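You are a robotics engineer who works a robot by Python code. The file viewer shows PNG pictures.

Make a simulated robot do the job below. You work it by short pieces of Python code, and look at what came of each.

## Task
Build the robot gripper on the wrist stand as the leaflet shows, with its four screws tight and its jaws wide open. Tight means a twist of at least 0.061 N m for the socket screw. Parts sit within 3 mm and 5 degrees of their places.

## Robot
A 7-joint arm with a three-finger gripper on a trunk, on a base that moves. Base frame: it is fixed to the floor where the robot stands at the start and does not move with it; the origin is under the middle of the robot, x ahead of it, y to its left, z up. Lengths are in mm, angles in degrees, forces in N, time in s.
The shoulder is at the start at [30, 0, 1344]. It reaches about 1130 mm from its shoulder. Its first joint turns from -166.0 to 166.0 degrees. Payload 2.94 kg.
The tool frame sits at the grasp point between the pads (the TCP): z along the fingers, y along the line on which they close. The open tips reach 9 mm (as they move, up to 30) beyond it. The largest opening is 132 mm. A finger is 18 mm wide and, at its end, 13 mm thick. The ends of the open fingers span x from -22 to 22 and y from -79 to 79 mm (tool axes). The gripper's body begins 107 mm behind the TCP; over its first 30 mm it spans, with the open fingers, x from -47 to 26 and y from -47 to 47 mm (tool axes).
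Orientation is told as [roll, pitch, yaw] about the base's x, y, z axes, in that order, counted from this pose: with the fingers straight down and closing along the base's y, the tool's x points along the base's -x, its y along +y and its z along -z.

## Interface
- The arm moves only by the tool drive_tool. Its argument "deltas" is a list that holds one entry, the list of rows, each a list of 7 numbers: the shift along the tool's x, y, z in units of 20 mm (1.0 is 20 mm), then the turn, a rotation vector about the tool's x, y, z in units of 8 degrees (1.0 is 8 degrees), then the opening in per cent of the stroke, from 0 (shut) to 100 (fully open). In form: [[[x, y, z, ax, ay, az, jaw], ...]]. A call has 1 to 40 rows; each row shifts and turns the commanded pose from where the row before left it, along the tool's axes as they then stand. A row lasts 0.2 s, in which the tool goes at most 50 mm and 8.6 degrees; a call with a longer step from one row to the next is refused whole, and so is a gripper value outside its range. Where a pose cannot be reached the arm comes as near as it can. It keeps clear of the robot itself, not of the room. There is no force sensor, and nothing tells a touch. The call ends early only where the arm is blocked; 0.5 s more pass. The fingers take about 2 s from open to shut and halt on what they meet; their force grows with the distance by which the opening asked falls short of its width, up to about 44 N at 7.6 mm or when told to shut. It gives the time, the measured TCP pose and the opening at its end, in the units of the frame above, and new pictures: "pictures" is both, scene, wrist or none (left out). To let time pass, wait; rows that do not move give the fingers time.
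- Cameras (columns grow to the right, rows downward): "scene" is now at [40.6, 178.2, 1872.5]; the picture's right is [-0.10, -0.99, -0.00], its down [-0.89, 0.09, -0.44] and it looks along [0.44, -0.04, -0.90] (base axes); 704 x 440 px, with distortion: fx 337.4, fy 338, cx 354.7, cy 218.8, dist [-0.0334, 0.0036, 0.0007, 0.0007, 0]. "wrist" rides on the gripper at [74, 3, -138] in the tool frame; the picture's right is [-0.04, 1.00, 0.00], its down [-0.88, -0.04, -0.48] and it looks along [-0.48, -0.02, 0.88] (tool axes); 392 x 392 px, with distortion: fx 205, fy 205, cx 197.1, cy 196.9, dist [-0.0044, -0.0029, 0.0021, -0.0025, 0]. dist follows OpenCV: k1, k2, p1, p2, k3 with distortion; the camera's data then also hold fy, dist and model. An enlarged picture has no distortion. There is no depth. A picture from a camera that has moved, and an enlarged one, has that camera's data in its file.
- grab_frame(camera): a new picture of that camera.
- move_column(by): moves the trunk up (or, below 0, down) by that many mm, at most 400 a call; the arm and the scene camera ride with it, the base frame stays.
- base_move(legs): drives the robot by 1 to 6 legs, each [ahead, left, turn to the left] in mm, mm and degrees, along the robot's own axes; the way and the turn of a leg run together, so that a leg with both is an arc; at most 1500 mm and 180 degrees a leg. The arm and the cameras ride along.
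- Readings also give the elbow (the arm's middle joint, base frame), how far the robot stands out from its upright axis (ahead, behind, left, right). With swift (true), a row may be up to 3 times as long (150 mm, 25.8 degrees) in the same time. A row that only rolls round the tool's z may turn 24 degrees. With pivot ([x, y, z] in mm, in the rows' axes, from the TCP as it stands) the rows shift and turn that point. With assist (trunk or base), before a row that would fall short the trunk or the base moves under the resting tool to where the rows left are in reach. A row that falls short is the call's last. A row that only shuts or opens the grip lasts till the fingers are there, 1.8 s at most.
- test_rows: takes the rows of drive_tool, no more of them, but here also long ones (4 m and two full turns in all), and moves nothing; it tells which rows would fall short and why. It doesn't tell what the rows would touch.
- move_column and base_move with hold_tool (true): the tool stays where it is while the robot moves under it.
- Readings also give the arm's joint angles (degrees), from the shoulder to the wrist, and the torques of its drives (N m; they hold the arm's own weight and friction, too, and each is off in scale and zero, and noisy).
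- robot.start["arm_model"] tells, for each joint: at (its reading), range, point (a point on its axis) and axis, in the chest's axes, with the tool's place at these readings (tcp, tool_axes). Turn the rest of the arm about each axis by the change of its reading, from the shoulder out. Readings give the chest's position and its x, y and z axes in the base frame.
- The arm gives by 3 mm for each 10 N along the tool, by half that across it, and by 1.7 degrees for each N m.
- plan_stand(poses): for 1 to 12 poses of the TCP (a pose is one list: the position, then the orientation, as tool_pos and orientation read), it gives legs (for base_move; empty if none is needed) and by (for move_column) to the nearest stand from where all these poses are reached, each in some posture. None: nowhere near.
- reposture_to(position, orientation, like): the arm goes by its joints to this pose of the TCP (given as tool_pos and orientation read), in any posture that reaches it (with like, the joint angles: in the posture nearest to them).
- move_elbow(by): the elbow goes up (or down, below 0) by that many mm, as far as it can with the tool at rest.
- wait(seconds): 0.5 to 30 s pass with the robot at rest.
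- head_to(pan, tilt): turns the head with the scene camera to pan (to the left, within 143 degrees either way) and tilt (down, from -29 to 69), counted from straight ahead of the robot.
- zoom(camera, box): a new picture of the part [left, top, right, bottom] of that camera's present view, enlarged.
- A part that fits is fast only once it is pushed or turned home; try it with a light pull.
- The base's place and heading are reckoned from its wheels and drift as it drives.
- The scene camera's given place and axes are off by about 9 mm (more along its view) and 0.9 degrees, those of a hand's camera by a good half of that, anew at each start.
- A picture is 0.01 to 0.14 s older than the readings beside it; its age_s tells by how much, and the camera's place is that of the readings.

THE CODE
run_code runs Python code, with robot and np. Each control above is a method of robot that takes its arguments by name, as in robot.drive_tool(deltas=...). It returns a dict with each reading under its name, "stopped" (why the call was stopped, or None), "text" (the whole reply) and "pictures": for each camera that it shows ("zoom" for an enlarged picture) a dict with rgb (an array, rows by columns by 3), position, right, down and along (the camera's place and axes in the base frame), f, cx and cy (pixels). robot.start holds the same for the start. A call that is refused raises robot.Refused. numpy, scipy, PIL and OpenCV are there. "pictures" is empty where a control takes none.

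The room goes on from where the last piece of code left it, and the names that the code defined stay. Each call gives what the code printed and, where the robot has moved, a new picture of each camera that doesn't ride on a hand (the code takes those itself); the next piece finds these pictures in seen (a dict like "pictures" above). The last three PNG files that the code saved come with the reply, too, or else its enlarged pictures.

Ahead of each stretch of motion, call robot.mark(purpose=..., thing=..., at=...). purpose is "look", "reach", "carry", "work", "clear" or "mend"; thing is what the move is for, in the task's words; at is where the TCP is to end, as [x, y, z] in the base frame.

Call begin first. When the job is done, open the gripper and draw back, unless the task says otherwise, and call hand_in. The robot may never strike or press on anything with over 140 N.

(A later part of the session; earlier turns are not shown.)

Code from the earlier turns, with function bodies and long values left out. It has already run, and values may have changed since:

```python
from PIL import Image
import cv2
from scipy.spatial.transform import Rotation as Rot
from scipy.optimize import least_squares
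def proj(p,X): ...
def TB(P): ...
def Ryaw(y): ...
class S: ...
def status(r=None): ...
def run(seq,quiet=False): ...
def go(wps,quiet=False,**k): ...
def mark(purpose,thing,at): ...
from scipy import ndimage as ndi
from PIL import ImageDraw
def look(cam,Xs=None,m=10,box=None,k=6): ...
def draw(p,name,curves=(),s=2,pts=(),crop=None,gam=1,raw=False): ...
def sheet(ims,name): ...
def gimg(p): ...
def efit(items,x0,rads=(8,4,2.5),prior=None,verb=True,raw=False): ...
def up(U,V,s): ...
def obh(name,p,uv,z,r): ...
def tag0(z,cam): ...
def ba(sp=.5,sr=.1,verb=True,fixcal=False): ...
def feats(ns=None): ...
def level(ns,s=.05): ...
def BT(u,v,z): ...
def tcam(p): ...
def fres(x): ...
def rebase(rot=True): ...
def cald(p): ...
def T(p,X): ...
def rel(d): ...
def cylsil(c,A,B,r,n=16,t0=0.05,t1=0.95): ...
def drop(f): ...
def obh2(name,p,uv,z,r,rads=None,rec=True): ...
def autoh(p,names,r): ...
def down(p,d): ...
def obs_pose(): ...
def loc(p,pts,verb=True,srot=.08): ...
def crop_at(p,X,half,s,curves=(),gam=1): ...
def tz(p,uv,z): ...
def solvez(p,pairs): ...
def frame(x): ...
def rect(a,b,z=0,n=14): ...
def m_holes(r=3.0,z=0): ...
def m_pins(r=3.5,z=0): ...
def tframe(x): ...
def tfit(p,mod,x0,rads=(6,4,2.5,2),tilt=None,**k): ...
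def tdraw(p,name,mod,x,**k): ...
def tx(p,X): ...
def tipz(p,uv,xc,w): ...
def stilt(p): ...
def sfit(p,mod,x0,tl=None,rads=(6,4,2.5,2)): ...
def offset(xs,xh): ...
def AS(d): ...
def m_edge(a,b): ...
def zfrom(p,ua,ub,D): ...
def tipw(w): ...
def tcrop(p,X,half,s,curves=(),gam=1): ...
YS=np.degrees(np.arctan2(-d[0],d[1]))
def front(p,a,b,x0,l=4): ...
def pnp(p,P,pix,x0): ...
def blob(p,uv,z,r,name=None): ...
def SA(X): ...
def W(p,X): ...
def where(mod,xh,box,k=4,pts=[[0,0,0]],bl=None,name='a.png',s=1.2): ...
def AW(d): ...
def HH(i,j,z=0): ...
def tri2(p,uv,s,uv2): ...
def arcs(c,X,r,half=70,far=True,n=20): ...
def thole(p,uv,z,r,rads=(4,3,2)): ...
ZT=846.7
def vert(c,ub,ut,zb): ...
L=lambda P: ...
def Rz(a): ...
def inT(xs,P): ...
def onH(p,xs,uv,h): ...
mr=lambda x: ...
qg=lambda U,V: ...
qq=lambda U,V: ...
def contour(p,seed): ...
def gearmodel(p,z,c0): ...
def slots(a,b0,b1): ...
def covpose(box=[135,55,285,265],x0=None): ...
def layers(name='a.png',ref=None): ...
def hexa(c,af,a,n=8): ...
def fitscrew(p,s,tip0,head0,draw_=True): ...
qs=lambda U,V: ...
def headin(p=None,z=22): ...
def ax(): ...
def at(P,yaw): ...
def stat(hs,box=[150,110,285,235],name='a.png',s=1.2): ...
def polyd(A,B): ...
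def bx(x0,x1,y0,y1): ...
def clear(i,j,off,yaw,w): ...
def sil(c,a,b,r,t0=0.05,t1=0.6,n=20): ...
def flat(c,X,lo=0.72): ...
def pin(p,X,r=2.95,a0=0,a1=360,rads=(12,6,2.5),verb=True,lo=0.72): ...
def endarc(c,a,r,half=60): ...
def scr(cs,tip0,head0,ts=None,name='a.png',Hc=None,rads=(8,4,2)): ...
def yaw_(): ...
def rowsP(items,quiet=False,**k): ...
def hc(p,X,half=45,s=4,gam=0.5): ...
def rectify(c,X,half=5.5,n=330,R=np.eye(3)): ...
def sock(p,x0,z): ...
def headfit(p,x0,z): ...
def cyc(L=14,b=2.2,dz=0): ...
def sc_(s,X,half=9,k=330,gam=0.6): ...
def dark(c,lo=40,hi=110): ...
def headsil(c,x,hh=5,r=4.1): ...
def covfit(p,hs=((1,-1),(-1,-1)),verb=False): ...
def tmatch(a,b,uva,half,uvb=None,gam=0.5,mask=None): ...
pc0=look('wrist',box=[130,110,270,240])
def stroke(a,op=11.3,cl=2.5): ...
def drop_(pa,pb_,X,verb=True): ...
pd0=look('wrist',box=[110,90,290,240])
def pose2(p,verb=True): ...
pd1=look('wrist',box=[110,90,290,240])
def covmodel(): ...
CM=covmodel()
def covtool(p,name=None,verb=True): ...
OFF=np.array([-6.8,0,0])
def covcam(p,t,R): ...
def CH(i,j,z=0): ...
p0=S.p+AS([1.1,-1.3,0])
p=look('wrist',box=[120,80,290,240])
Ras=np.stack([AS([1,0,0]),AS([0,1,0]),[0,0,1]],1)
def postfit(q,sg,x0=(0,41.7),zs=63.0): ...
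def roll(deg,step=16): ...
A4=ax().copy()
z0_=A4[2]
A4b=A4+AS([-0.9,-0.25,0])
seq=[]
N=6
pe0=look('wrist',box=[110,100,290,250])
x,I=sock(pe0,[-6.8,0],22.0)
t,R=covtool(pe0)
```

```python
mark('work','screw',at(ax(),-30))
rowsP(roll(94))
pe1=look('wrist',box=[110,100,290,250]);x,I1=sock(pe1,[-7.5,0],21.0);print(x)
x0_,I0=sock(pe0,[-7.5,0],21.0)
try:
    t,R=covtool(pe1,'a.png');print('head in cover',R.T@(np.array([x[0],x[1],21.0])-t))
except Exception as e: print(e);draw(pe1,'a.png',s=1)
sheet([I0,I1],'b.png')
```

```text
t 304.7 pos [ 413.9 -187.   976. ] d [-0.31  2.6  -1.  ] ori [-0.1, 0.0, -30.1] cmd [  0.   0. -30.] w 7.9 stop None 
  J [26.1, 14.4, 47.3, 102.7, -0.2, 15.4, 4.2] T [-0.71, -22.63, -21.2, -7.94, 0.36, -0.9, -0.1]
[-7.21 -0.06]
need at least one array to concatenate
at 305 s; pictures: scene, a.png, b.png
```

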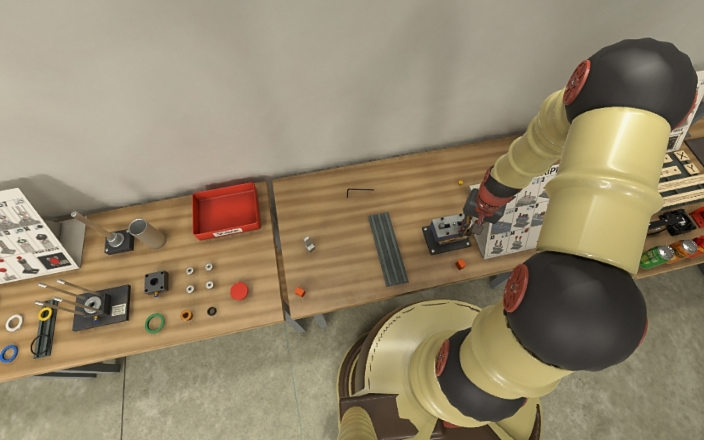

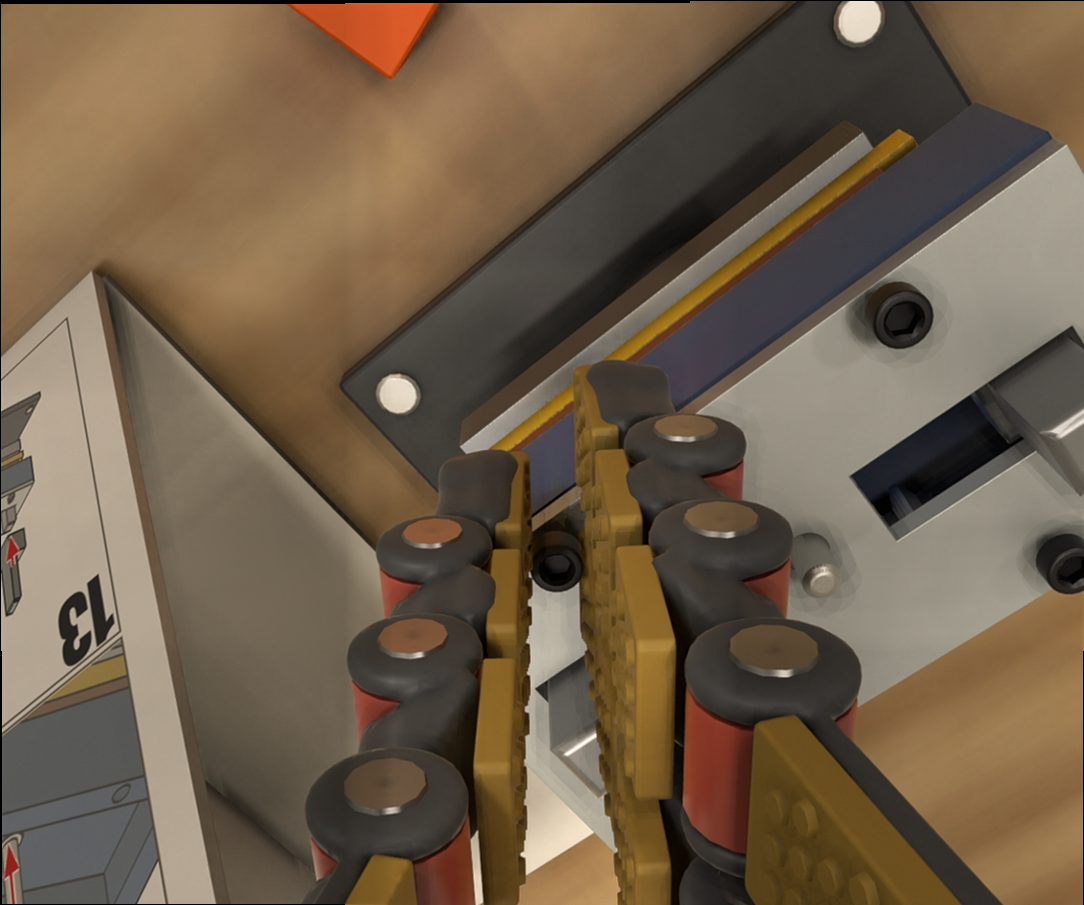

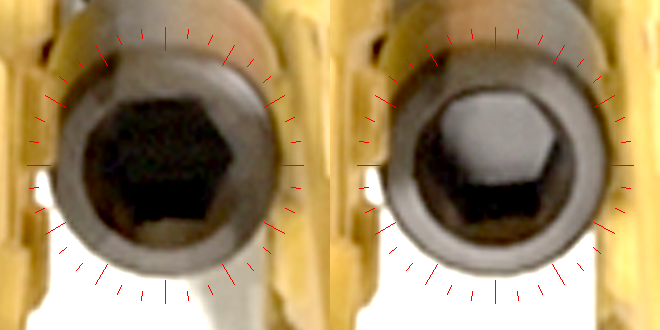

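```python
rowsP([('s',[0,0,-0.8],11.3),('s',[0,0,0]),('s',[0,0,0])],quiet=True)
pe2=look('wrist',box=[110,100,290,250])
rowsP(roll(-94))
pe3=look('wrist',box=[110,100,290,250])
def covtool(p,name=None,verb=True,d0=(0.3,0.5,-0.8)):
    c=dict(tcam(p));c.pop('_g',None);P0,R0_=p['cmd'];g=ndi.gaussian_filter(p['rgb'].astype(float),(1,1,0));gr=g.mean(2);sat=g.max(2)-g.min(2)
    t0=R0_.T@(AW([0.5,0.6,47])-P0-np.array(d0));Rc0=R0_.T@Rz(YS-0.57)
    def fr(x): return t0+x[:3],Rot.from_rotvec(x[3:],degrees=True).as_matrix()@Rc0
    x=np.zeros(6)
    def samp(im,uv): return ndi.map_coordinates(im,[uv[:,1],uv[:,0]],order=1,mode='constant',cval=0)
    # picture in which only the cover's top is bright
    m=(gr>105)&(sat<0.16*gr);lv=np.percentile(gr[m],25)
    f=np.clip(gr-2.0*np.clip(sat-0.12*gr,0,None),0.72*lv,0.98*lv);c2=dict(c);c2['rgb']=np.repeat(f[...,None],3,2).astype(np.uint8)
    for rad,ins,cc in [(14,2.4,c2),(6,1.2,c2),(2.0,.7,c)]:
        t,R=fr(x);Cs=[]
        for C,n in CM:
            uv=proj(c,(C+n*ins)@R.T+t);uo=proj(c,(C-n*ins)@R.T+t);gi=samp(f,uv);go_=samp(f,uo)
            ok=(gi>0.88*lv)&(go_<gi-0.1*lv)&(go_>0)&(samp(f,proj(c,(C+n*(ins+1.5))@R.T+t))>0.88*lv)
            if ok.sum()>=4: Cs.append(C[ok])
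        x=efit([(cc,lambda x:[C@fr(x)[1].T+fr(x)[0] for C in Cs])],x,(rad,),prior=lambda x:np.r_[x[3:5]*4,x[:3]*0.15],verb=False,raw=True)
    t,R=fr(x)
    if name: draw(c,name,[np.vstack(Cs)@R.T+t],s=1,raw=True)
    if verb:
        tp=-R.T@t;print('cover z at screw %.2f'%(t[2]+((OFF[:2]-t[:2])@(-R[:2,2]/R[2,2]))),'TCP in cover',tp.round(2),'rot',x[3:].round(2),'n',sum(map(len,Cs)))
    return t,R
ims=[]
for q,nm in ((pe2,'a.png'),(pe3,'b.png')):
    x,I=sock(q,[-7.0,0],22.0);print(x);ims.append(I)
    try:
        t,R=covtool(q,nm);print('head in cover',R.T@(np.array([x[0],x[1],22.0])-t))
    except Exception as e: print(e)
sheet(ims,'c.png')
```

```text
t 307.4 pos [ 417.6 -197.8  977.9] d [0.49 1.31 0.1 ] ori [0.2, 0.2, 64.0] cmd [ 0.  0. 64.] w 11.6 stop None 
  J [27.2, 15.0, 46.6, 101.9, 0.0, 16.4, -91.2] T [-1.28, -21.49, -18.61, -5.55, 0.04, 0.02, 0.12]
[-5.48  0.64]
cover z at screw 32.41 TCP in cover [-31.17 -26.65  32.48] rot [-0.41 -0.67 -0.3 ] n 82
head in cover [-26.7  -29.39  10.42]
[-7.4  0.7]
cover z at screw 31.71 TCP in cover [-29.8  -37.06  31.71] rot [-0.   -0.01 -0.31] n 66
head in cover [-26.4  -30.45   9.71]
at 307 s; pictures: scene, a.png, b.png, c.png
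```

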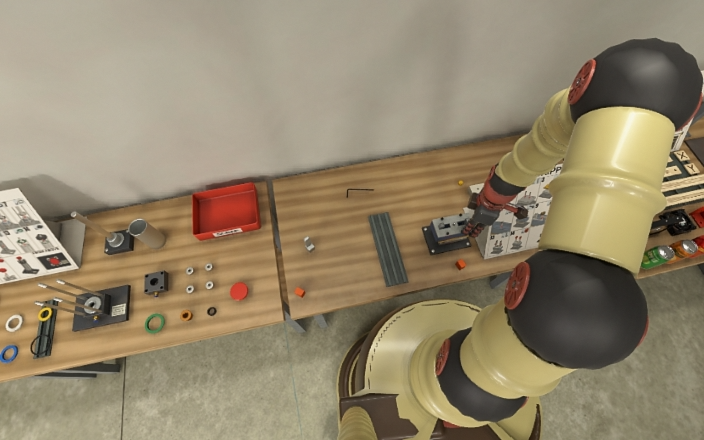

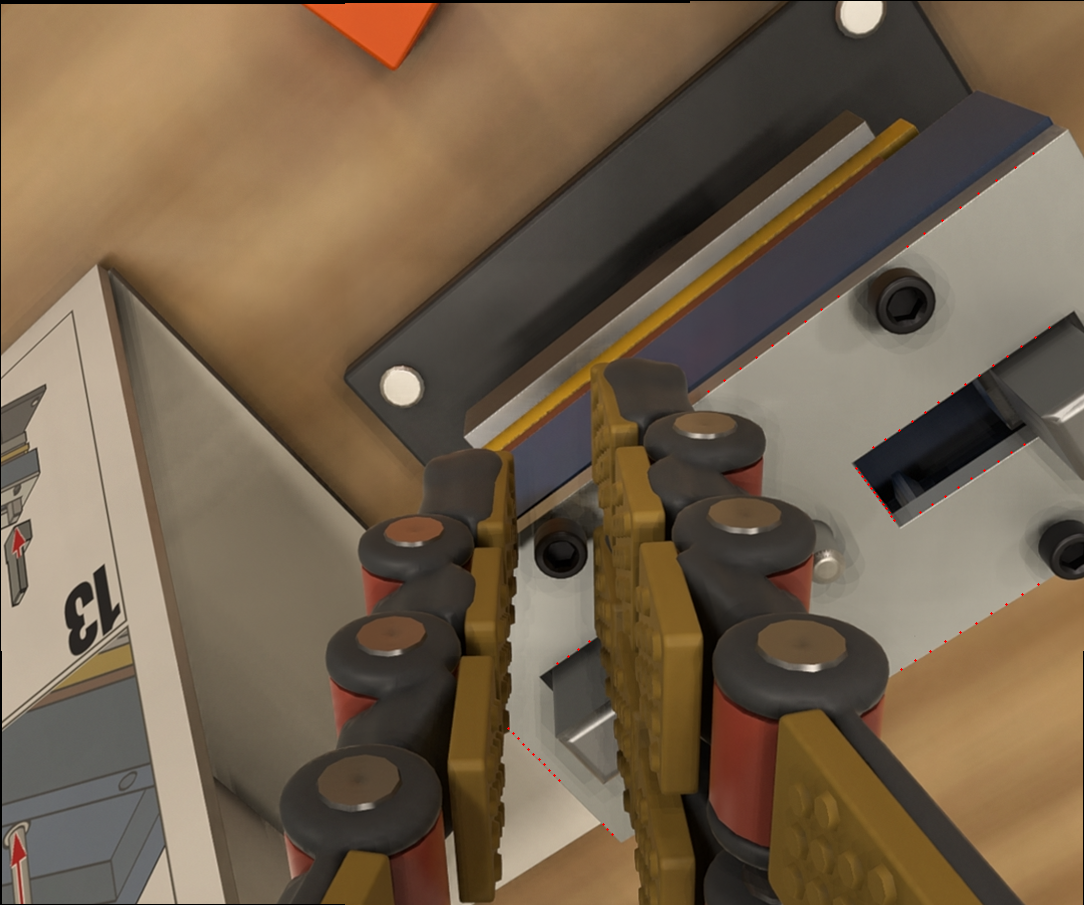

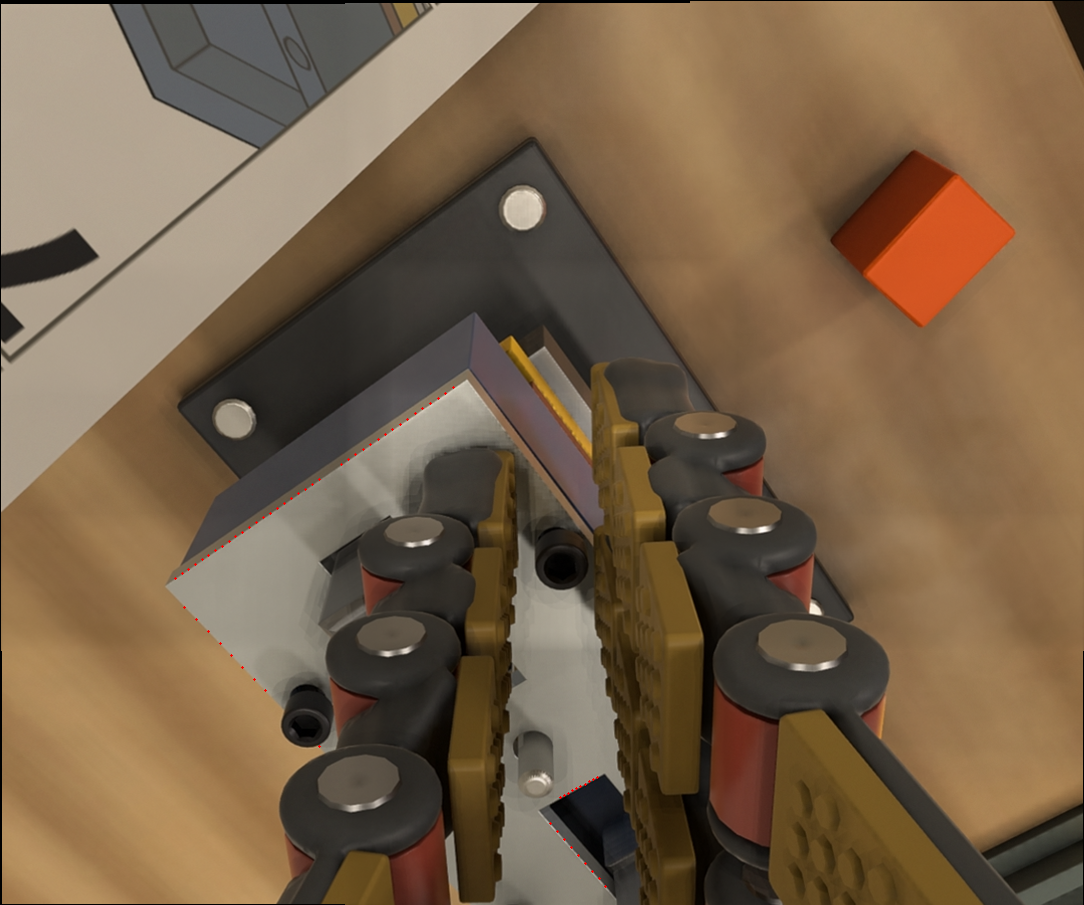

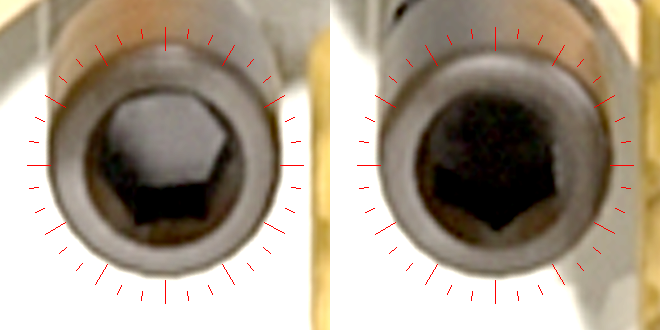

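```python
A4=ax()+np.array([-0.6,1.0,-0.6]);OFF=np.array([-6.4,0,0])
d=S.R.T@(at(A4,64)-S.p)
Z3=('s',[0,0,0])
def half(a,jaw):
    r=roll(a-np.sign(a)*3,16.9);return r+[('r',np.sign(a)*3,jaw),Z3]
def strokes(a,n,op=11.3,cl=2.5,last_open=True):
    it=[]
    for k in range(n):
        it+=half(a,op)+half(-a,cl if k<n-1 else op)
    return it
def runit(it):
    for i in range(0,len(it),32): r=rowsP(it[i:i+32],quiet=True)
    status();return r
rowsP([('s',d)],quiet=True)
pe4=look('wrist',box=[110,100,290,250])
rowsP([('j',2.5)],quiet=True)
it=strokes(94,6);print(len(it))
runit(it)
pe5=look('wrist',box=[110,100,290,250])
ims=[]
for q,z in ((pe4,22.4),(pe5,24)):
    x,I=sock(q,[-6.4,0],z);print(x);ims.append(I)
    t,R=covtool(q,'a.png');print('head in cover',R.T@(np.array([x[0],x[1],z])-t))
sheet(ims,'c.png')
```

```text
96
t 328.9 pos [ 417.5 -196.9  977.7] d [0.81 0.85 0.5 ] ori [0.0, -0.2, 64.2] cmd [ 0.  0. 64.] w 10.6 stop None 
  J [27.3, 15.3, 46.2, 102.4, 1.0, 15.8, -92.4] T [-0.42, -22.4, -18.37, -5.41, 0.06, -0.13, 0.03]
[-6.93 -0.32]
cover z at screw 31.17 TCP in cover [-30.15 -35.66  31.17] rot [ 0.01  0.   -0.43] n 65
head in cover [-26.13 -30.01   8.77]
[-7.11 -0.06]
cover z at screw 31.00 TCP in cover [-29.97 -35.74  30.99] rot [ 0.05  0.11 -0.42] n 67
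head in cover [-26.05 -29.75   7.  ]
at 329 s; pictures: scene, a.png, c.png
```

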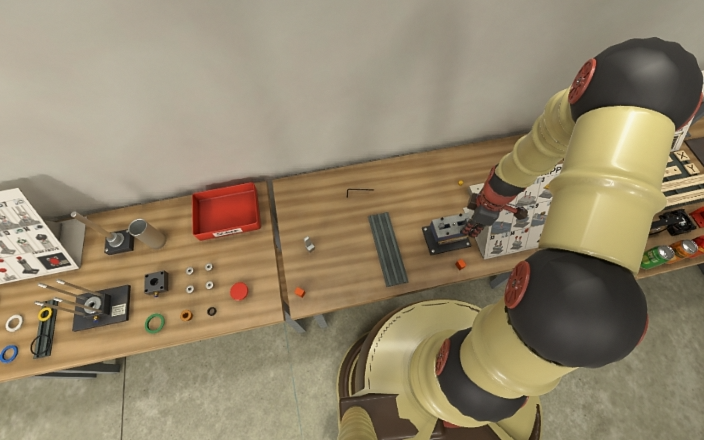

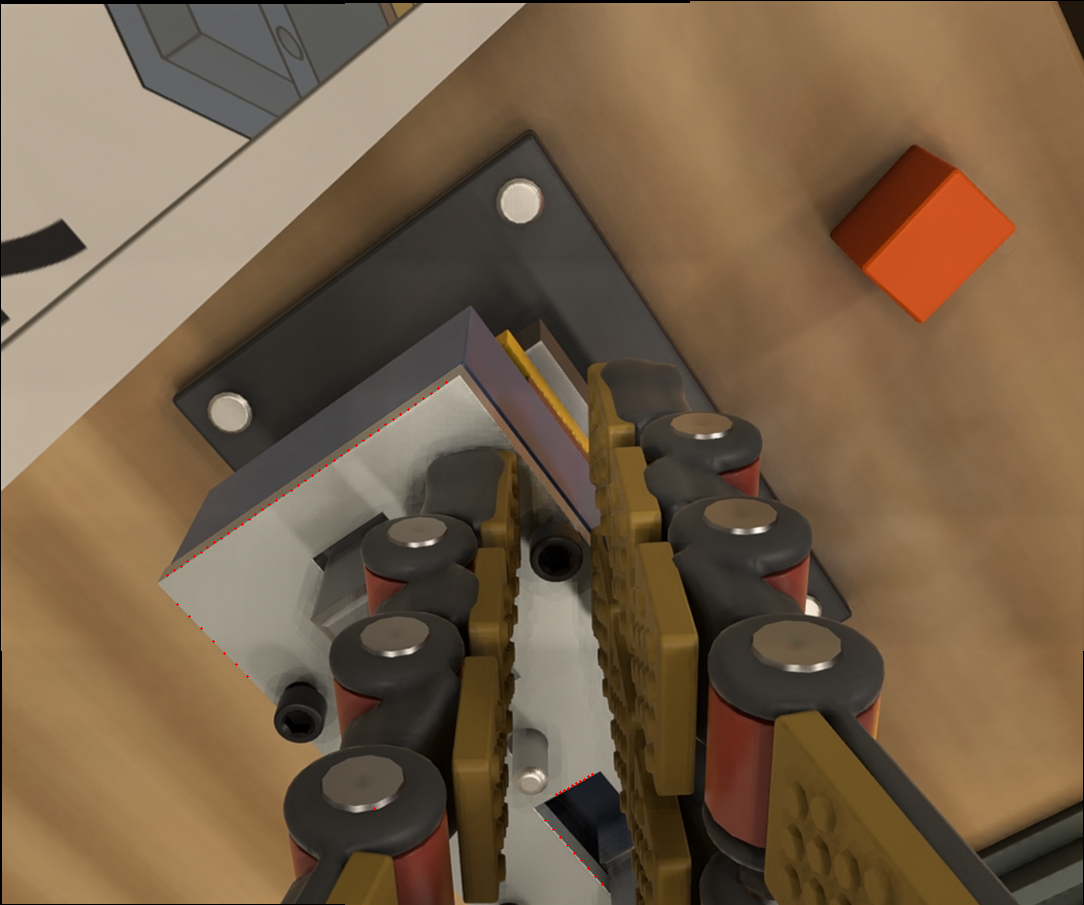

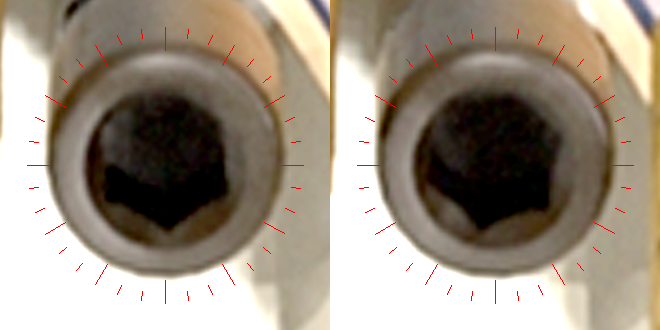

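```python
rowsP([('s',[-0.4,0,0.2],2.5),Z3,Z3],quiet=True)
runit(strokes(94,9))
pe6=look('wrist',box=[110,100,290,250])
def hheight(q,xy,x0,z0,name=None):
    t,R=covtool(q,name);x,I=sock(q,x0,z0);c=tcam(q)
    X=R.T@(np.array([x[0],x[1],z0])-t);o=R.T@(c['position']-t);e=X-o
    k=((np.array(xy)-o[:2])@e[:2])/(e[:2]@e[:2]);Y=o+k*e
    print('head in tool',(R@Y+t).round(2),'in cover',Y.round(2));return Y,I
ims=[]
for q,z in ((pe4,22.4),(pe5,23.5),(pe6,25.2)):
    Y,I=hheight(q,[-26.13,-30.01],[-6.7,0],z,'a.png');ims.append(I)
sheet(ims,'c.png')
```

```text
t 361.0 pos [ 417.3 -196.5  977.5] d [0.44 0.89 0.5 ] ori [0.1, 0.0, 64.1] cmd [ 0.  0. 64.] w 11.5 stop None 
  J [27.1, 15.3, 46.3, 102.2, 0.2, 16.2, -91.4] T [-0.91, -21.13, -17.92, -4.95, 0.02, -0.07, 0.05]
cover z at screw 31.17 TCP in cover [-30.15 -35.66  31.17] rot [ 0.01  0.   -0.43] n 65
head in tool [-6.93 -0.32 22.4 ] in cover [-26.13 -30.01   8.77]
cover z at screw 31.00 TCP in cover [-29.97 -35.74  30.99] rot [ 0.05  0.11 -0.42] n 67
head in tool [-6.85 -0.07 23.52] in cover [-26.19 -29.98   7.48]
cover z at screw 30.70 TCP in cover [-30.39 -35.27  30.7 ] rot [ 0.03  0.05 -0.74] n 65
head in tool [-6.71 -0.48 25.12] in cover [-26.32 -29.89   5.58]
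at 361 s; pictures: scene, a.png, c.png
```

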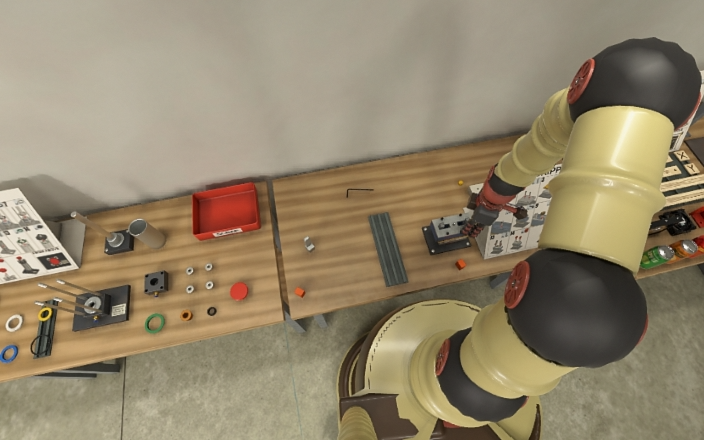

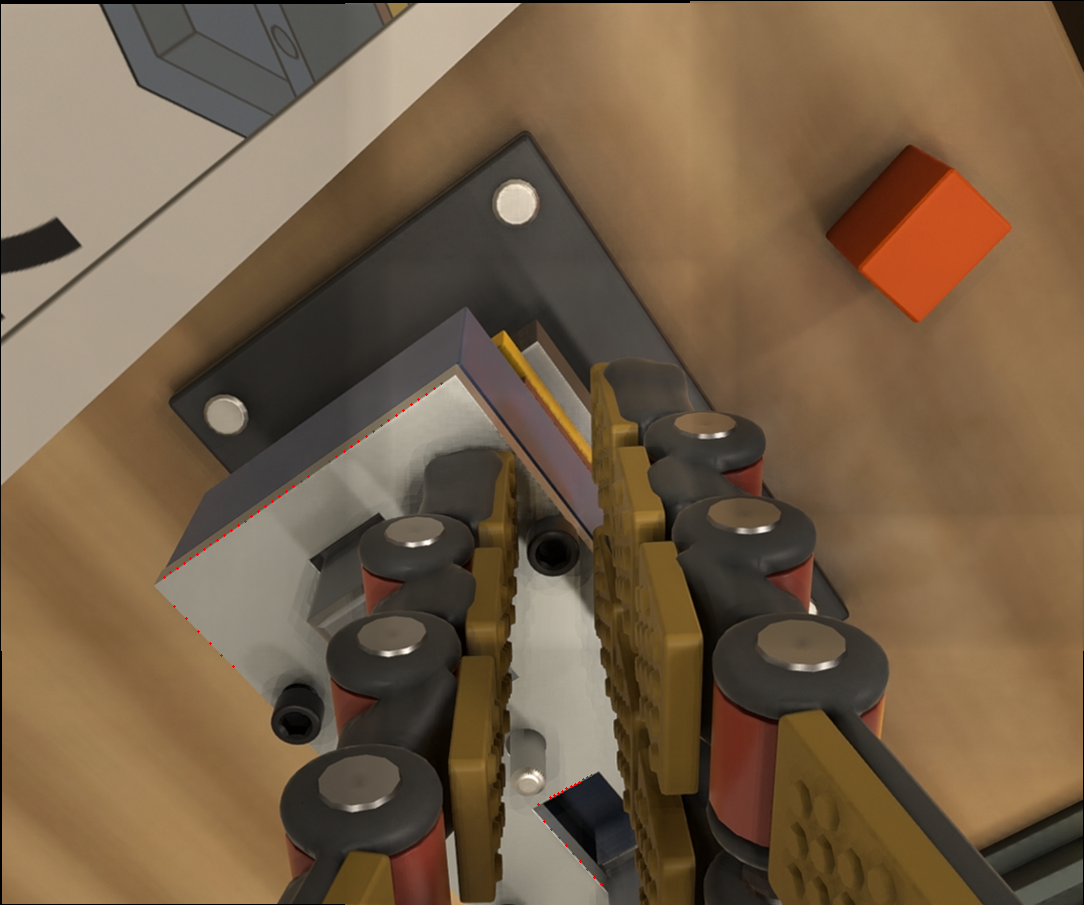

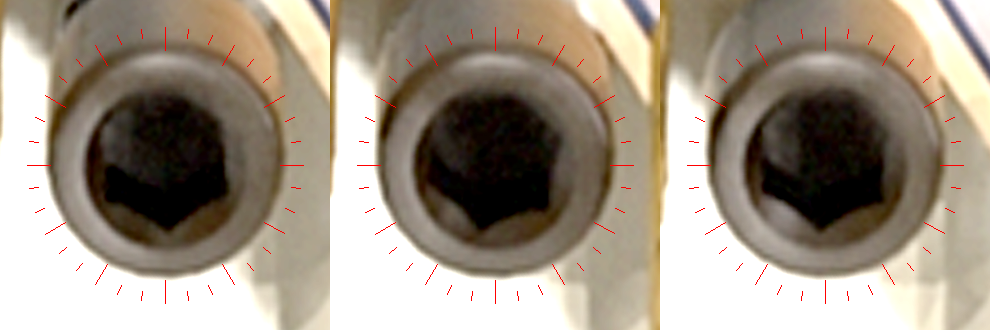

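```python
def j7(n=6):
    v=[]
    for k in range(n):
        r=robot.grab_frame(camera='wrist')
        if 'joint torques' in r: v.append(r['joint torques'][6])
    return (round(float(np.mean(v)),3),round(float(np.std(v)),3)) if v else None
def hexang(p,x0,z):
    x,c=headfit(p,x0,z);a=np.radians(np.arange(100,261,2.));g=c['rgb'].astype(float).mean(2)
    best=[]
    for ph in np.arange(0,60,1.):
        rr=2.05/np.cos(np.radians((np.degrees(a)-ph)%60-30));sc=0
        def sm(r): 
            uv=proj(c,np.stack([x[0]+r*np.cos(a),x[1]+r*np.sin(a),0*a+z+0.35],1));return ndi.map_coordinates(g,[uv[:,1],uv[:,0]],order=1)
        best.append(np.mean(sm(rr+.12)-sm(rr-.12)))
    return int(np.argmax(best))
bx_=[168,160,233,225]
def one(a,x0,z,cl=2.5,back=True,op=11.3):
    rowsP([('j',cl)],quiet=True);q0=look('wrist',box=bx_);t0=S.r['joint torques'][6]
    rowsP(roll(a),quiet=True);q1=look('wrist',box=bx_);t1=S.r['joint torques'][6];w=S.w
    ims=[sock(q,x0,z)[1] for q in (q0,q1)]
    print('hex',hexang(q0,x0,z),hexang(q1,x0,z),'J7',t0,t1,j7(),'w',w,'yaw',S.r['orientation'][2],'T',S.r['joint torques'])
    if back: rowsP([('j',op)]+roll(-a),quiet=True)
    return ims
print([hexang(q,[-6.8,-.2],z) for q,z in ((pe4,22.4),(pe5,23.5),(pe6,25.1))])
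ims=one(94,[-6.7,0],25.1)+one(94,[-6.7,0],25.3,back=False)
sheet(ims,'a.png')
```

```text
[58, 13, 5]
hex 1 2 J7 -0.05 -0.16 None w 6.8 yaw -30.3 T [-0.67, -19.96, -16.7, -2.95, 0.2, 1.01, -0.16]
hex 31 31 J7 0.04 0.03 None w 8.2 yaw -30.1 T [-1.04, -21.73, -17.52, -4.16, -0.04, 0.28, 0.03]
at 369 s; pictures: scene, a.png
```

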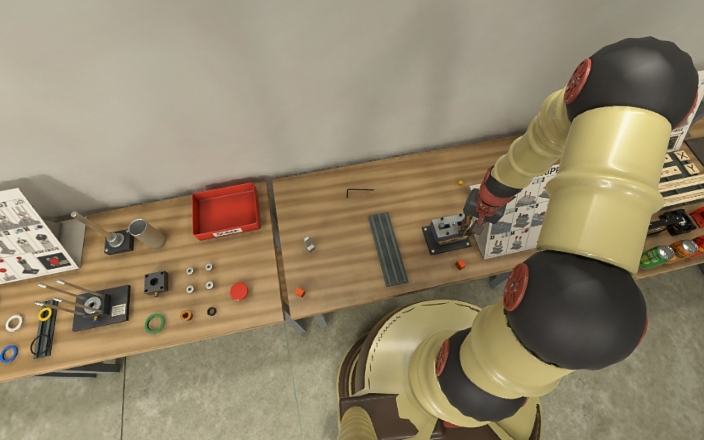

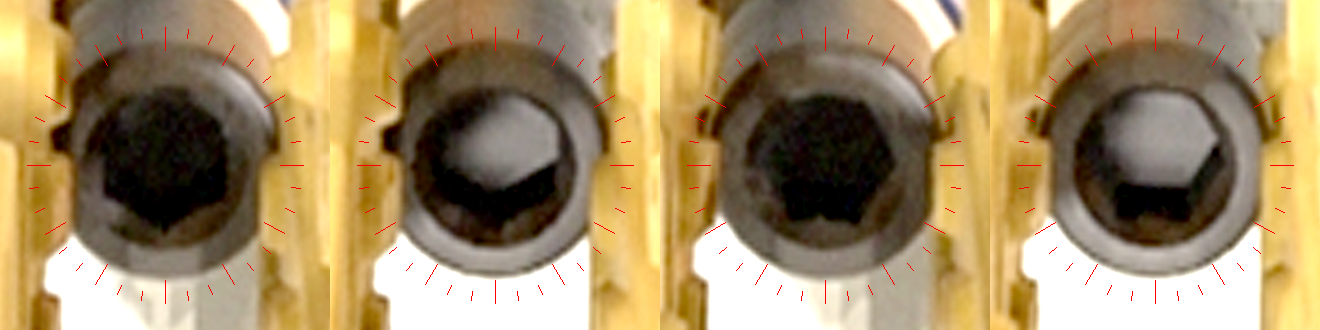

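```python
rowsP([('j',11.3)]+roll(-94),quiet=True)
ims=one(94,[-6.7,0],25.5,back=False)
sheet(ims,'a.png')
```

```text
hex 6 2 J7 0.0 0.09 None w 6.7 yaw -30.0 T [-0.49, -20.26, -16.39, -3.56, -0.07, 0.25, 0.09]
at 374 s; pictures: scene, a.png
```

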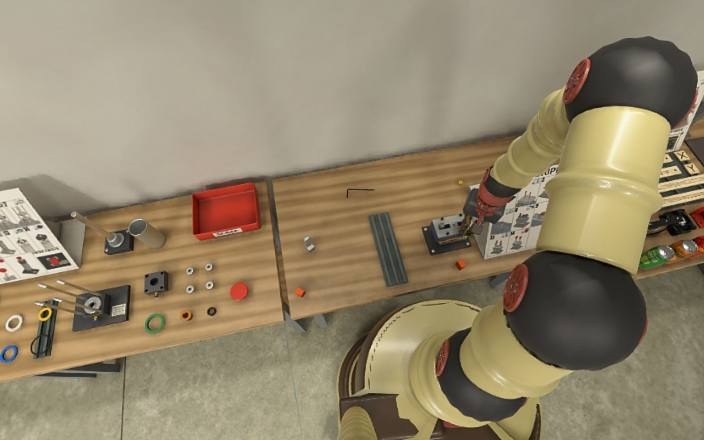

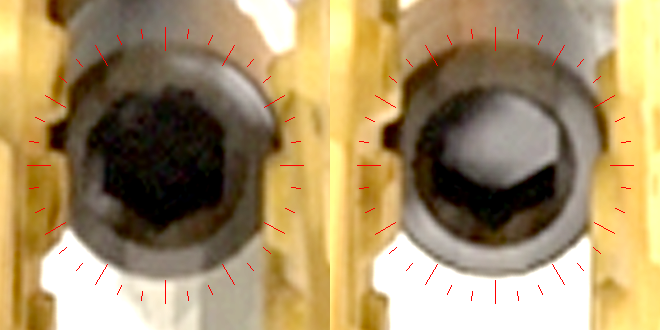

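```python
def watch(a,n,x0,z,cl=2.5,close=True):
    if close: rowsP([('j',cl)],quiet=True)
    q=look('wrist',box=bx_);ims=[sock(q,x0,z)[1]];h0=hexang(q,x0,z);print('start hex',h0,'w',S.w,'J7',S.r['joint torques'][6])
    for k in range(n):
        rowsP(roll(a/n),quiet=True);q=look('wrist',box=bx_);ims.append(sock(q,x0,z)[1]);h=hexang(q,x0,z)
        print('hex',h,'w',S.w,'yaw',S.r['orientation'][2],round(yaw_(),1),'T',S.r['joint torques'])
        if abs((h-h0+30)%60-30)>9: print('slip');break
    return ims
rowsP([('j',11.3)]+roll(-94),quiet=True)
ims=watch(94,2,[-6.7,0],25.7)
sheet(ims,'a.png')
```

```text
start hex 32 w 8.1 J7 -0.02
hex 32 w 8.1 yaw 17.3 17.0 T [-0.34, -20.81, -16.61, -2.52, -0.04, 1.18, 0.02]
hex 30 w 8.1 yaw -29.8 -30.0 T [-1.43, -20.86, -16.22, -2.75, 0.25, 1.0, -0.01]
at 380 s; pictures: scene, a.png
```

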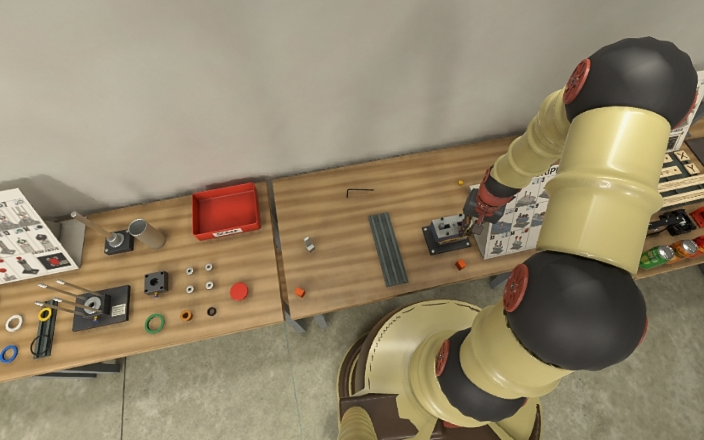

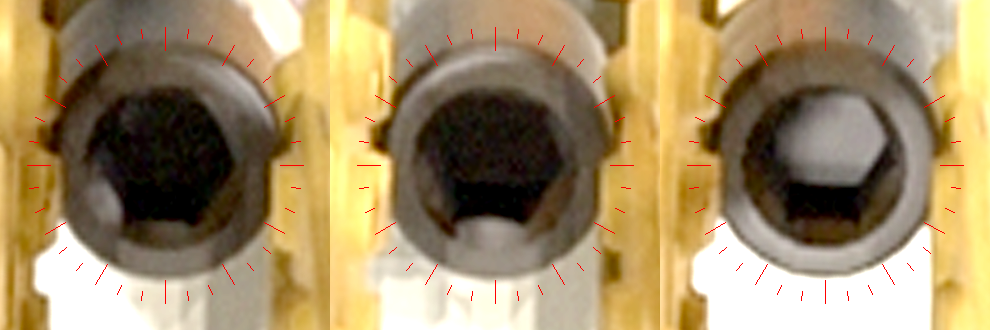

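```python
rowsP([('j',11.3),('s',S.R.T@AS([0.6,0,0]))]+roll(-94),quiet=True)
pe7=look('wrist',box=[110,100,290,250]);Y,I=hheight(pe7,[-26.13,-30.01],[-6.7,0],25.9)
ims=watch(94,2,[-6.7,0],25.9)
sheet(ims,'a.png')
```

```text
cover z at screw 30.67 TCP in cover [-28.87 -34.66  30.7 ] rot [-0.01 -0.25 -0.92] n 66
head in tool [-5.51  0.03 24.73] in cover [-25.93 -30.13   5.94]
start hex 2 w 7.4 J7 0.07
hex 58 w 7.4 yaw 17.2 17.0 T [-0.95, -19.91, -17.33, -4.42, 0.07, 0.38, 0.07]
hex 55 w 7.4 yaw -30.0 -30.0 T [-1.43, -20.35, -17.13, -4.72, 0.1, 0.25, 0.1]
at 386 s; pictures: scene, a.png
```

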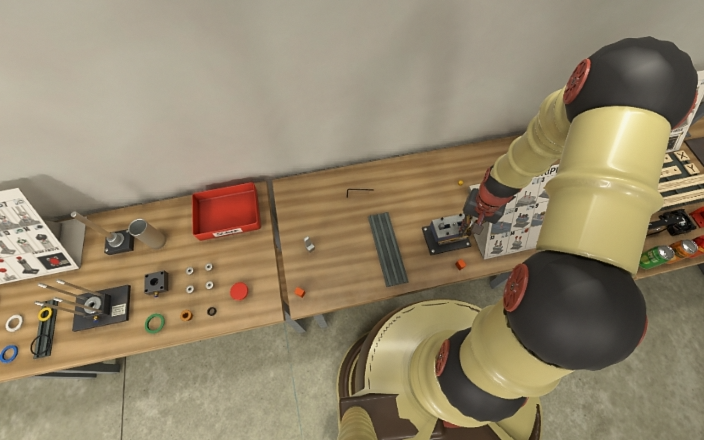

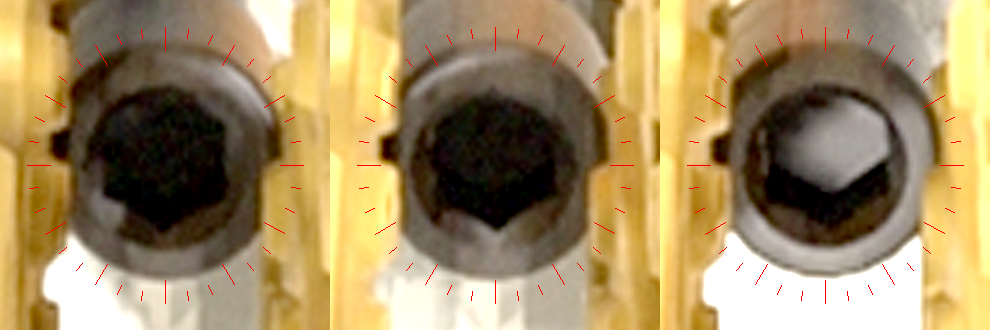

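```python
rowsP([('j',11.3)]+roll(-94),quiet=True)
ims=watch(94,3,[-6.2,0],25.9)
sheet(ims,'a.png')
```

```text
start hex 28 w 8.1 J7 0.12
hex 59 w 7.2 yaw 32.7 32.7 T [-1.08, -21.43, -18.83, -5.49, 0.11, 0.17, 0.15]
slip
at 391 s; pictures: scene, a.png
```

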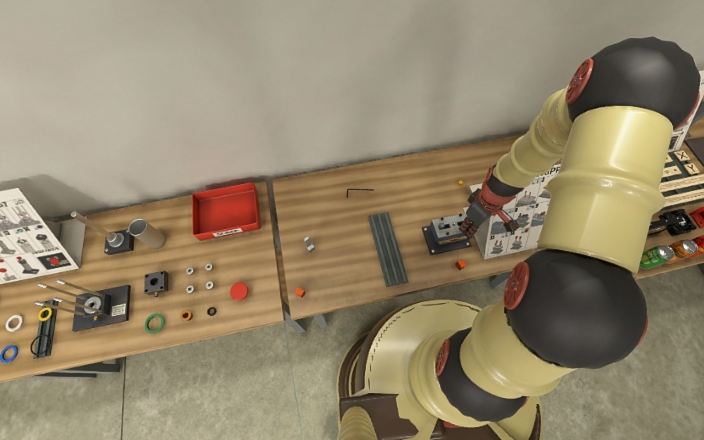

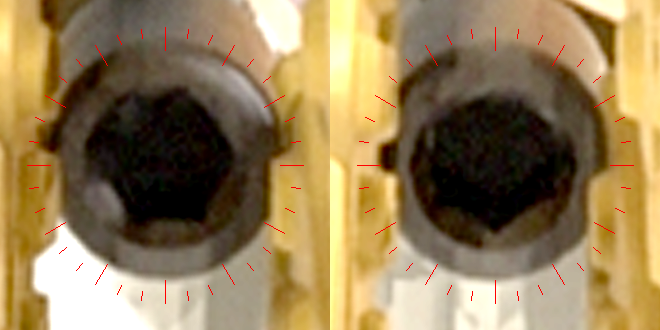

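```python
ims=watch(60,3,[-6.2,0],25.9,close=False)
sheet(ims,'a.png')
```

```text
start hex 59 w 7.2 J7 0.15
hex 52 w 7.6 yaw 13.0 12.7 T [-1.04, -22.08, -18.5, -5.26, 0.9, 0.07, -0.3]
hex 31 w 8.0 yaw -7.2 -7.3 T [-1.21, -22.18, -18.77, -5.29, 0.28, 0.09, 0.06]
slip
at 393 s; pictures: scene, a.png
```

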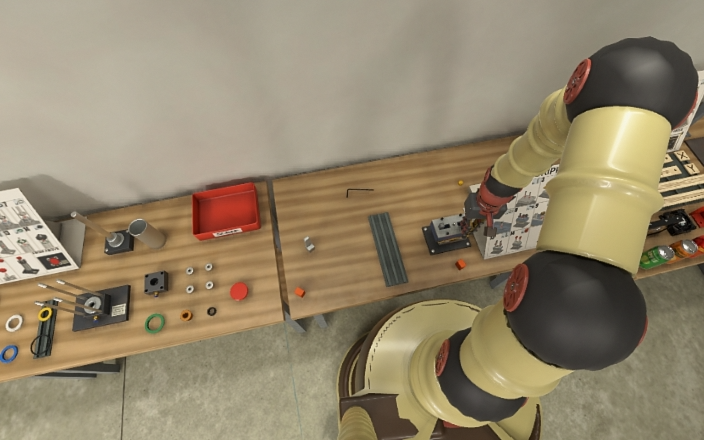

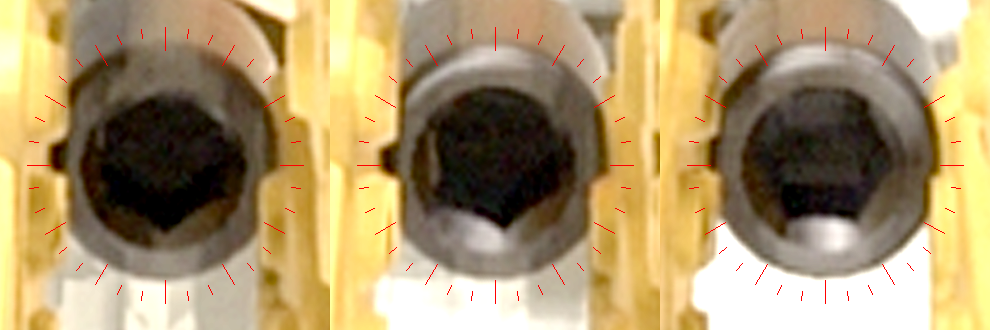

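```python
rowsP([('j',11.3)]+roll(-29),quiet=True)
ims=watch(30,2,[-6.2,0],25.9,cl=0)
sheet(ims,'a.png')
```

```text
start hex 3 w 7.3 J7 0.02
hex 45 w 7.6 yaw 6.8 6.7 T [-1.86, -20.86, -17.75, -5.34, 0.55, -0.11, -0.07]
slip
at 396 s; pictures: scene, a.png
```

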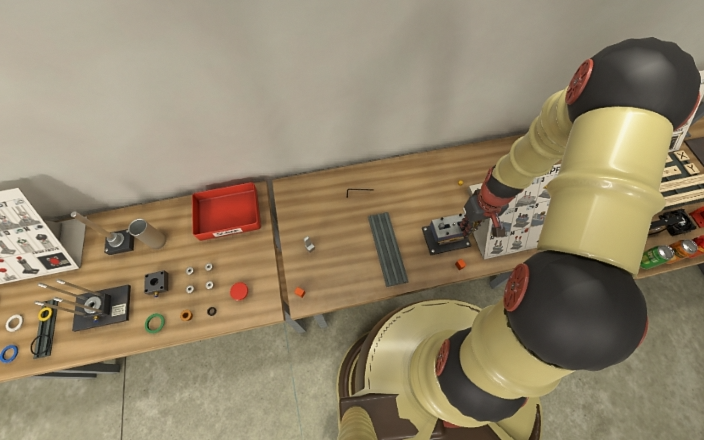

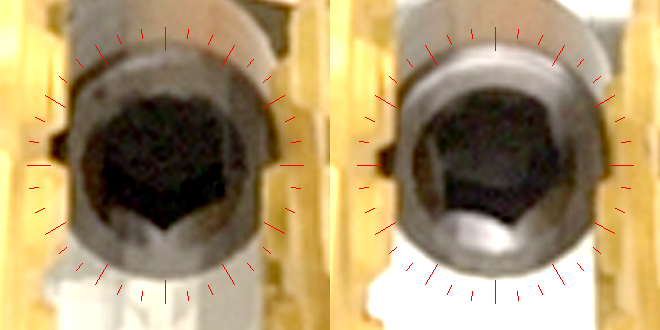

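```python
def tablemask(p,c):
    g=ndi.gaussian_filter(p['rgb'].astype(float),(1.5,1.5,0));r_,g_,b_=g[...,0],g[...,1],g[...,2]
    wood=(r_>90)&(r_-b_>35)&(g_/r_>0.68)&(g_/r_<0.86)&(b_/r_>0.38)
    return wood
def relpose(pa,pb_,name=None):
    """small motion of the hand between two wrist pictures, from tracked corners of the fixed scene"""
    ca=cald(pa);ga=cv2.cvtColor(pa['rgb'],cv2.COLOR_RGB2GRAY);gb=cv2.cvtColor(pb_['rgb'],cv2.COLOR_RGB2GRAY)
    pts=cv2.goodFeaturesToTrack(ga,500,0.004,10,blockSize=9).reshape(-1,2)
    q,st_,er=cv2.calcOpticalFlowPyrLK(ga,gb,pts,None,winSize=(25,25),maxLevel=2,criteria=(3,60,0.001))
    return pts,q.reshape(-1,2),st_.ravel()>0
fa=look('wrist',box=[0,0,392,300],k=4);Ta=S.r['joint torques'];Ja=S.r['joint angles'];oa=S.r['orientation']
mark('clear','screw',S.p+[0,0,25])
rowsP([('j',11.3)],quiet=True)
fb=look('wrist',box=[0,0,392,300],k=4);print(Ta,S.r['joint torques']);print(Ja,S.r['joint angles'],oa,S.r['orientation'])
a_,b_,ok=relpose(fa,fb)
im=Image.fromarray(fa['rgb']);d=ImageDraw.Draw(im)
for u,v in zip(a_[ok],b_[ok]): d.line([*u,*(u+(v-u)*10)],fill='red');d.ellipse([u[0]-2,u[1]-2,u[0]+2,u[1]+2],fill='lime')
im.save('a.png')
```

```text
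[-1.86, -20.86, -17.75, -5.34, 0.55, -0.11, -0.07] [-0.56, -21.6, -18.44, -5.27, 0.05, -0.13, 0.0]
[26.5, 14.6, 46.9, 103.0, -0.3, 15.0, -33.1] [26.7, 14.5, 46.9, 103.1, 0.0, 15.0, -33.4] [-0.2, -0.3, 6.8] [-0.1, -0.3, 6.7]
at 397 s; pictures: scene, a.png
```

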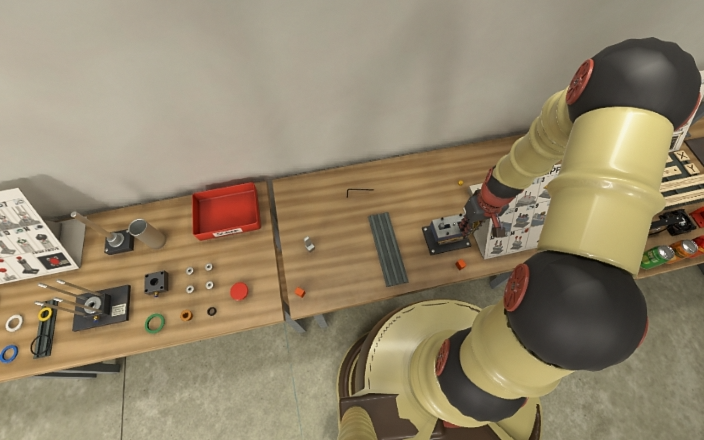

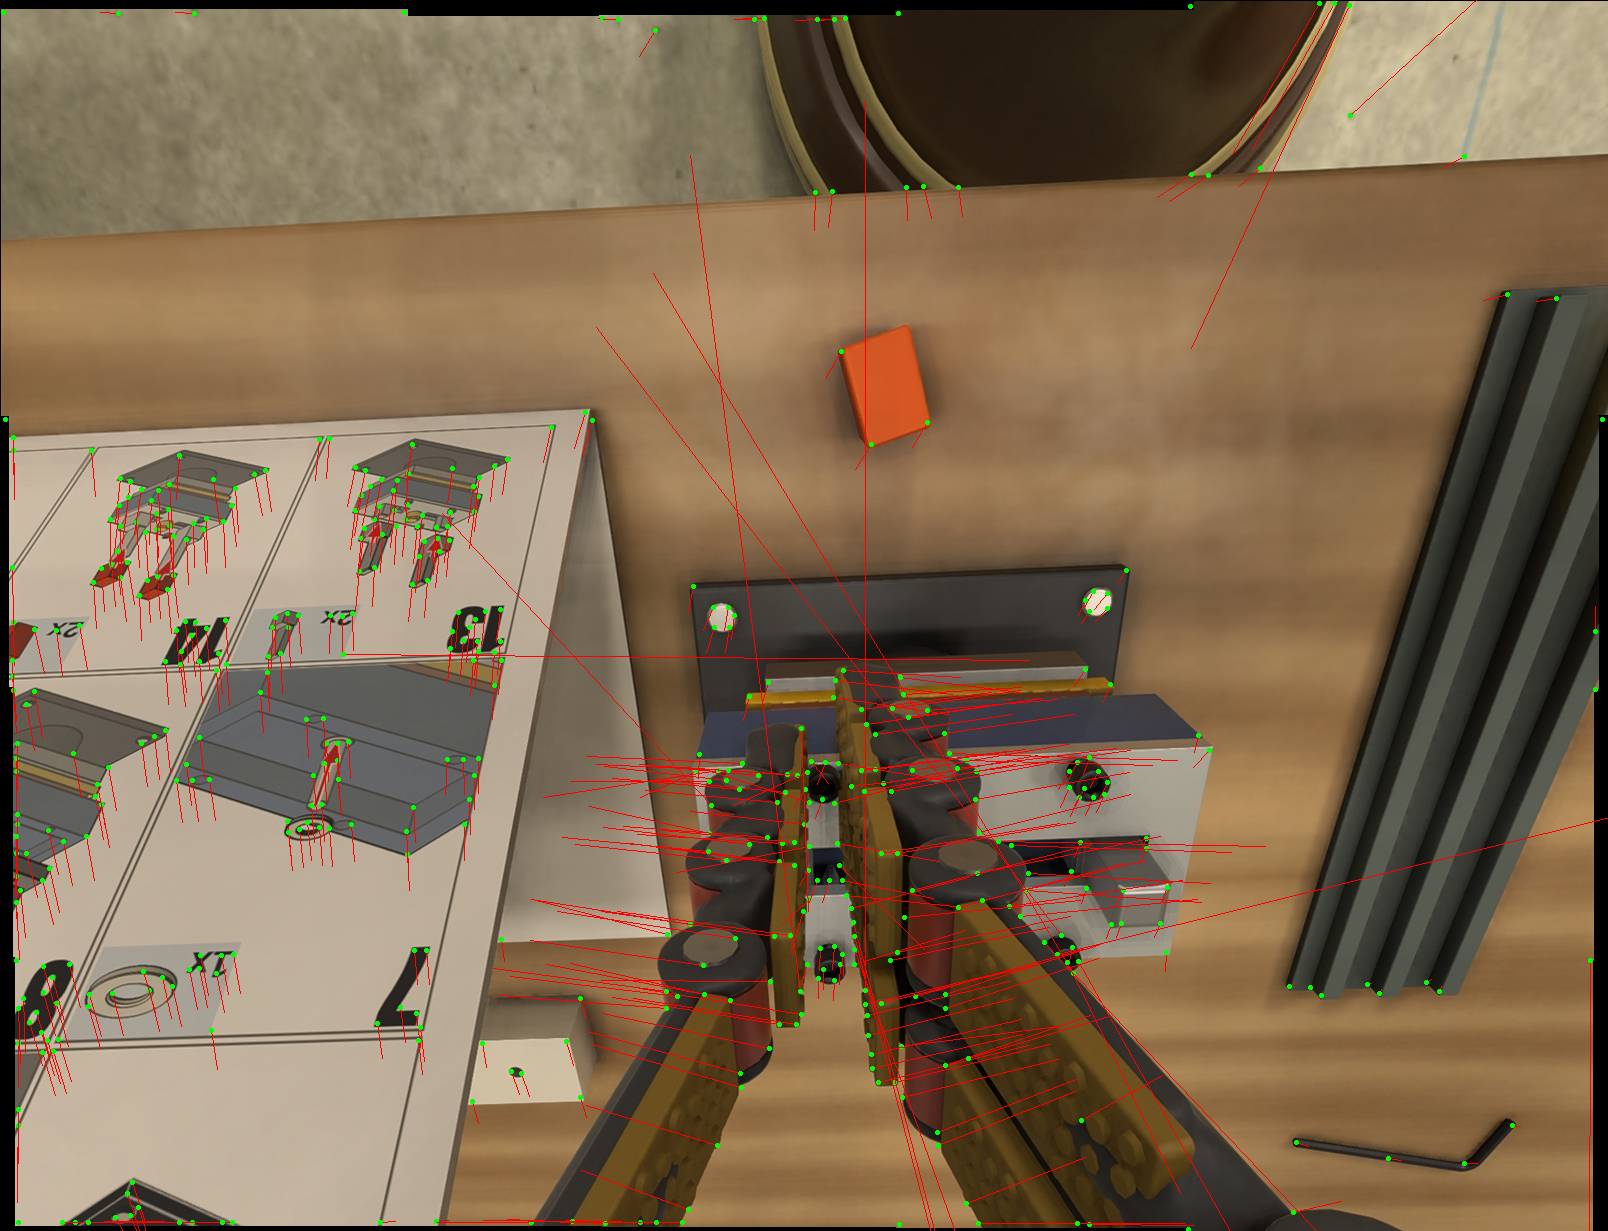

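```python
def spring(fa,fb):
    a_,b_,ok=relpose(fa,fb);ca=cald(fa);H,W_=fa['rgb'].shape[:2]
    ok&=(np.linalg.norm(b_-a_,axis=1)<7)&(a_[:,0]>25)&(a_[:,0]<W_-25)&(a_[:,1]>30)&(a_[:,1]<H-30)
    a_,b_=a_[ok],b_[ok];o=ca['position'];X=[];keep=[]
    L0=BT(321,-300,ZT);L1=BT(470,-300,1112);nL=np.cross(L1-L0,BT(0,1,0));nL/=np.linalg.norm(nL)
    for k,(u,v) in enumerate(a_):
        e=ca['along']+ca['right']*(u-ca['cx'])/ca['f']+ca['down']*(v-ca['cy'])/ca['f']
        Y=o+e*((L0-o)@nL)/(e@nL);y=TB(Y)
        if (Y-o)@e>0 and -700<y[1]<-302 and ZT<Y[2]<1112: X.append(Y);keep.append(k);continue
        Y=o+e*(950-o[2])/e[2];y=SA(Y)
        if abs(y[0])<33 and abs(y[1])<63: X.append(Y);keep.append(k);continue
        Y=o+e*(858-o[2])/e[2]
        if TB(Y)[0]>280: X.append(Y);keep.append(k)
    X=np.array(X);b_=b_[keep];tp=fa['tp']
    def res(x):
        D=Rot.from_rotvec(x[3:],degrees=True).as_matrix();Y=(X-tp-x[:3])@D+tp
        return (proj(ca,Y)-b_).ravel()
    r=least_squares(res,np.zeros(6),loss='cauchy',f_scale=.25)
    print('n',len(X),'shift',r.x[:3].round(2),'rot',r.x[3:].round(3),'med',np.median(np.abs(r.fun)).round(2),'-> twist held %.3f N m'%(-r.x[5]/1.7));return r.x
x=spring(fa,fb)
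```

```text
n 294 shift [-0.59  0.08 -0.04] rot [ 0.03  0.07 -0.14] med 0.05 -> twist held 0.085 N m
at 397 s; pictures: none, as the robot has not moved
```

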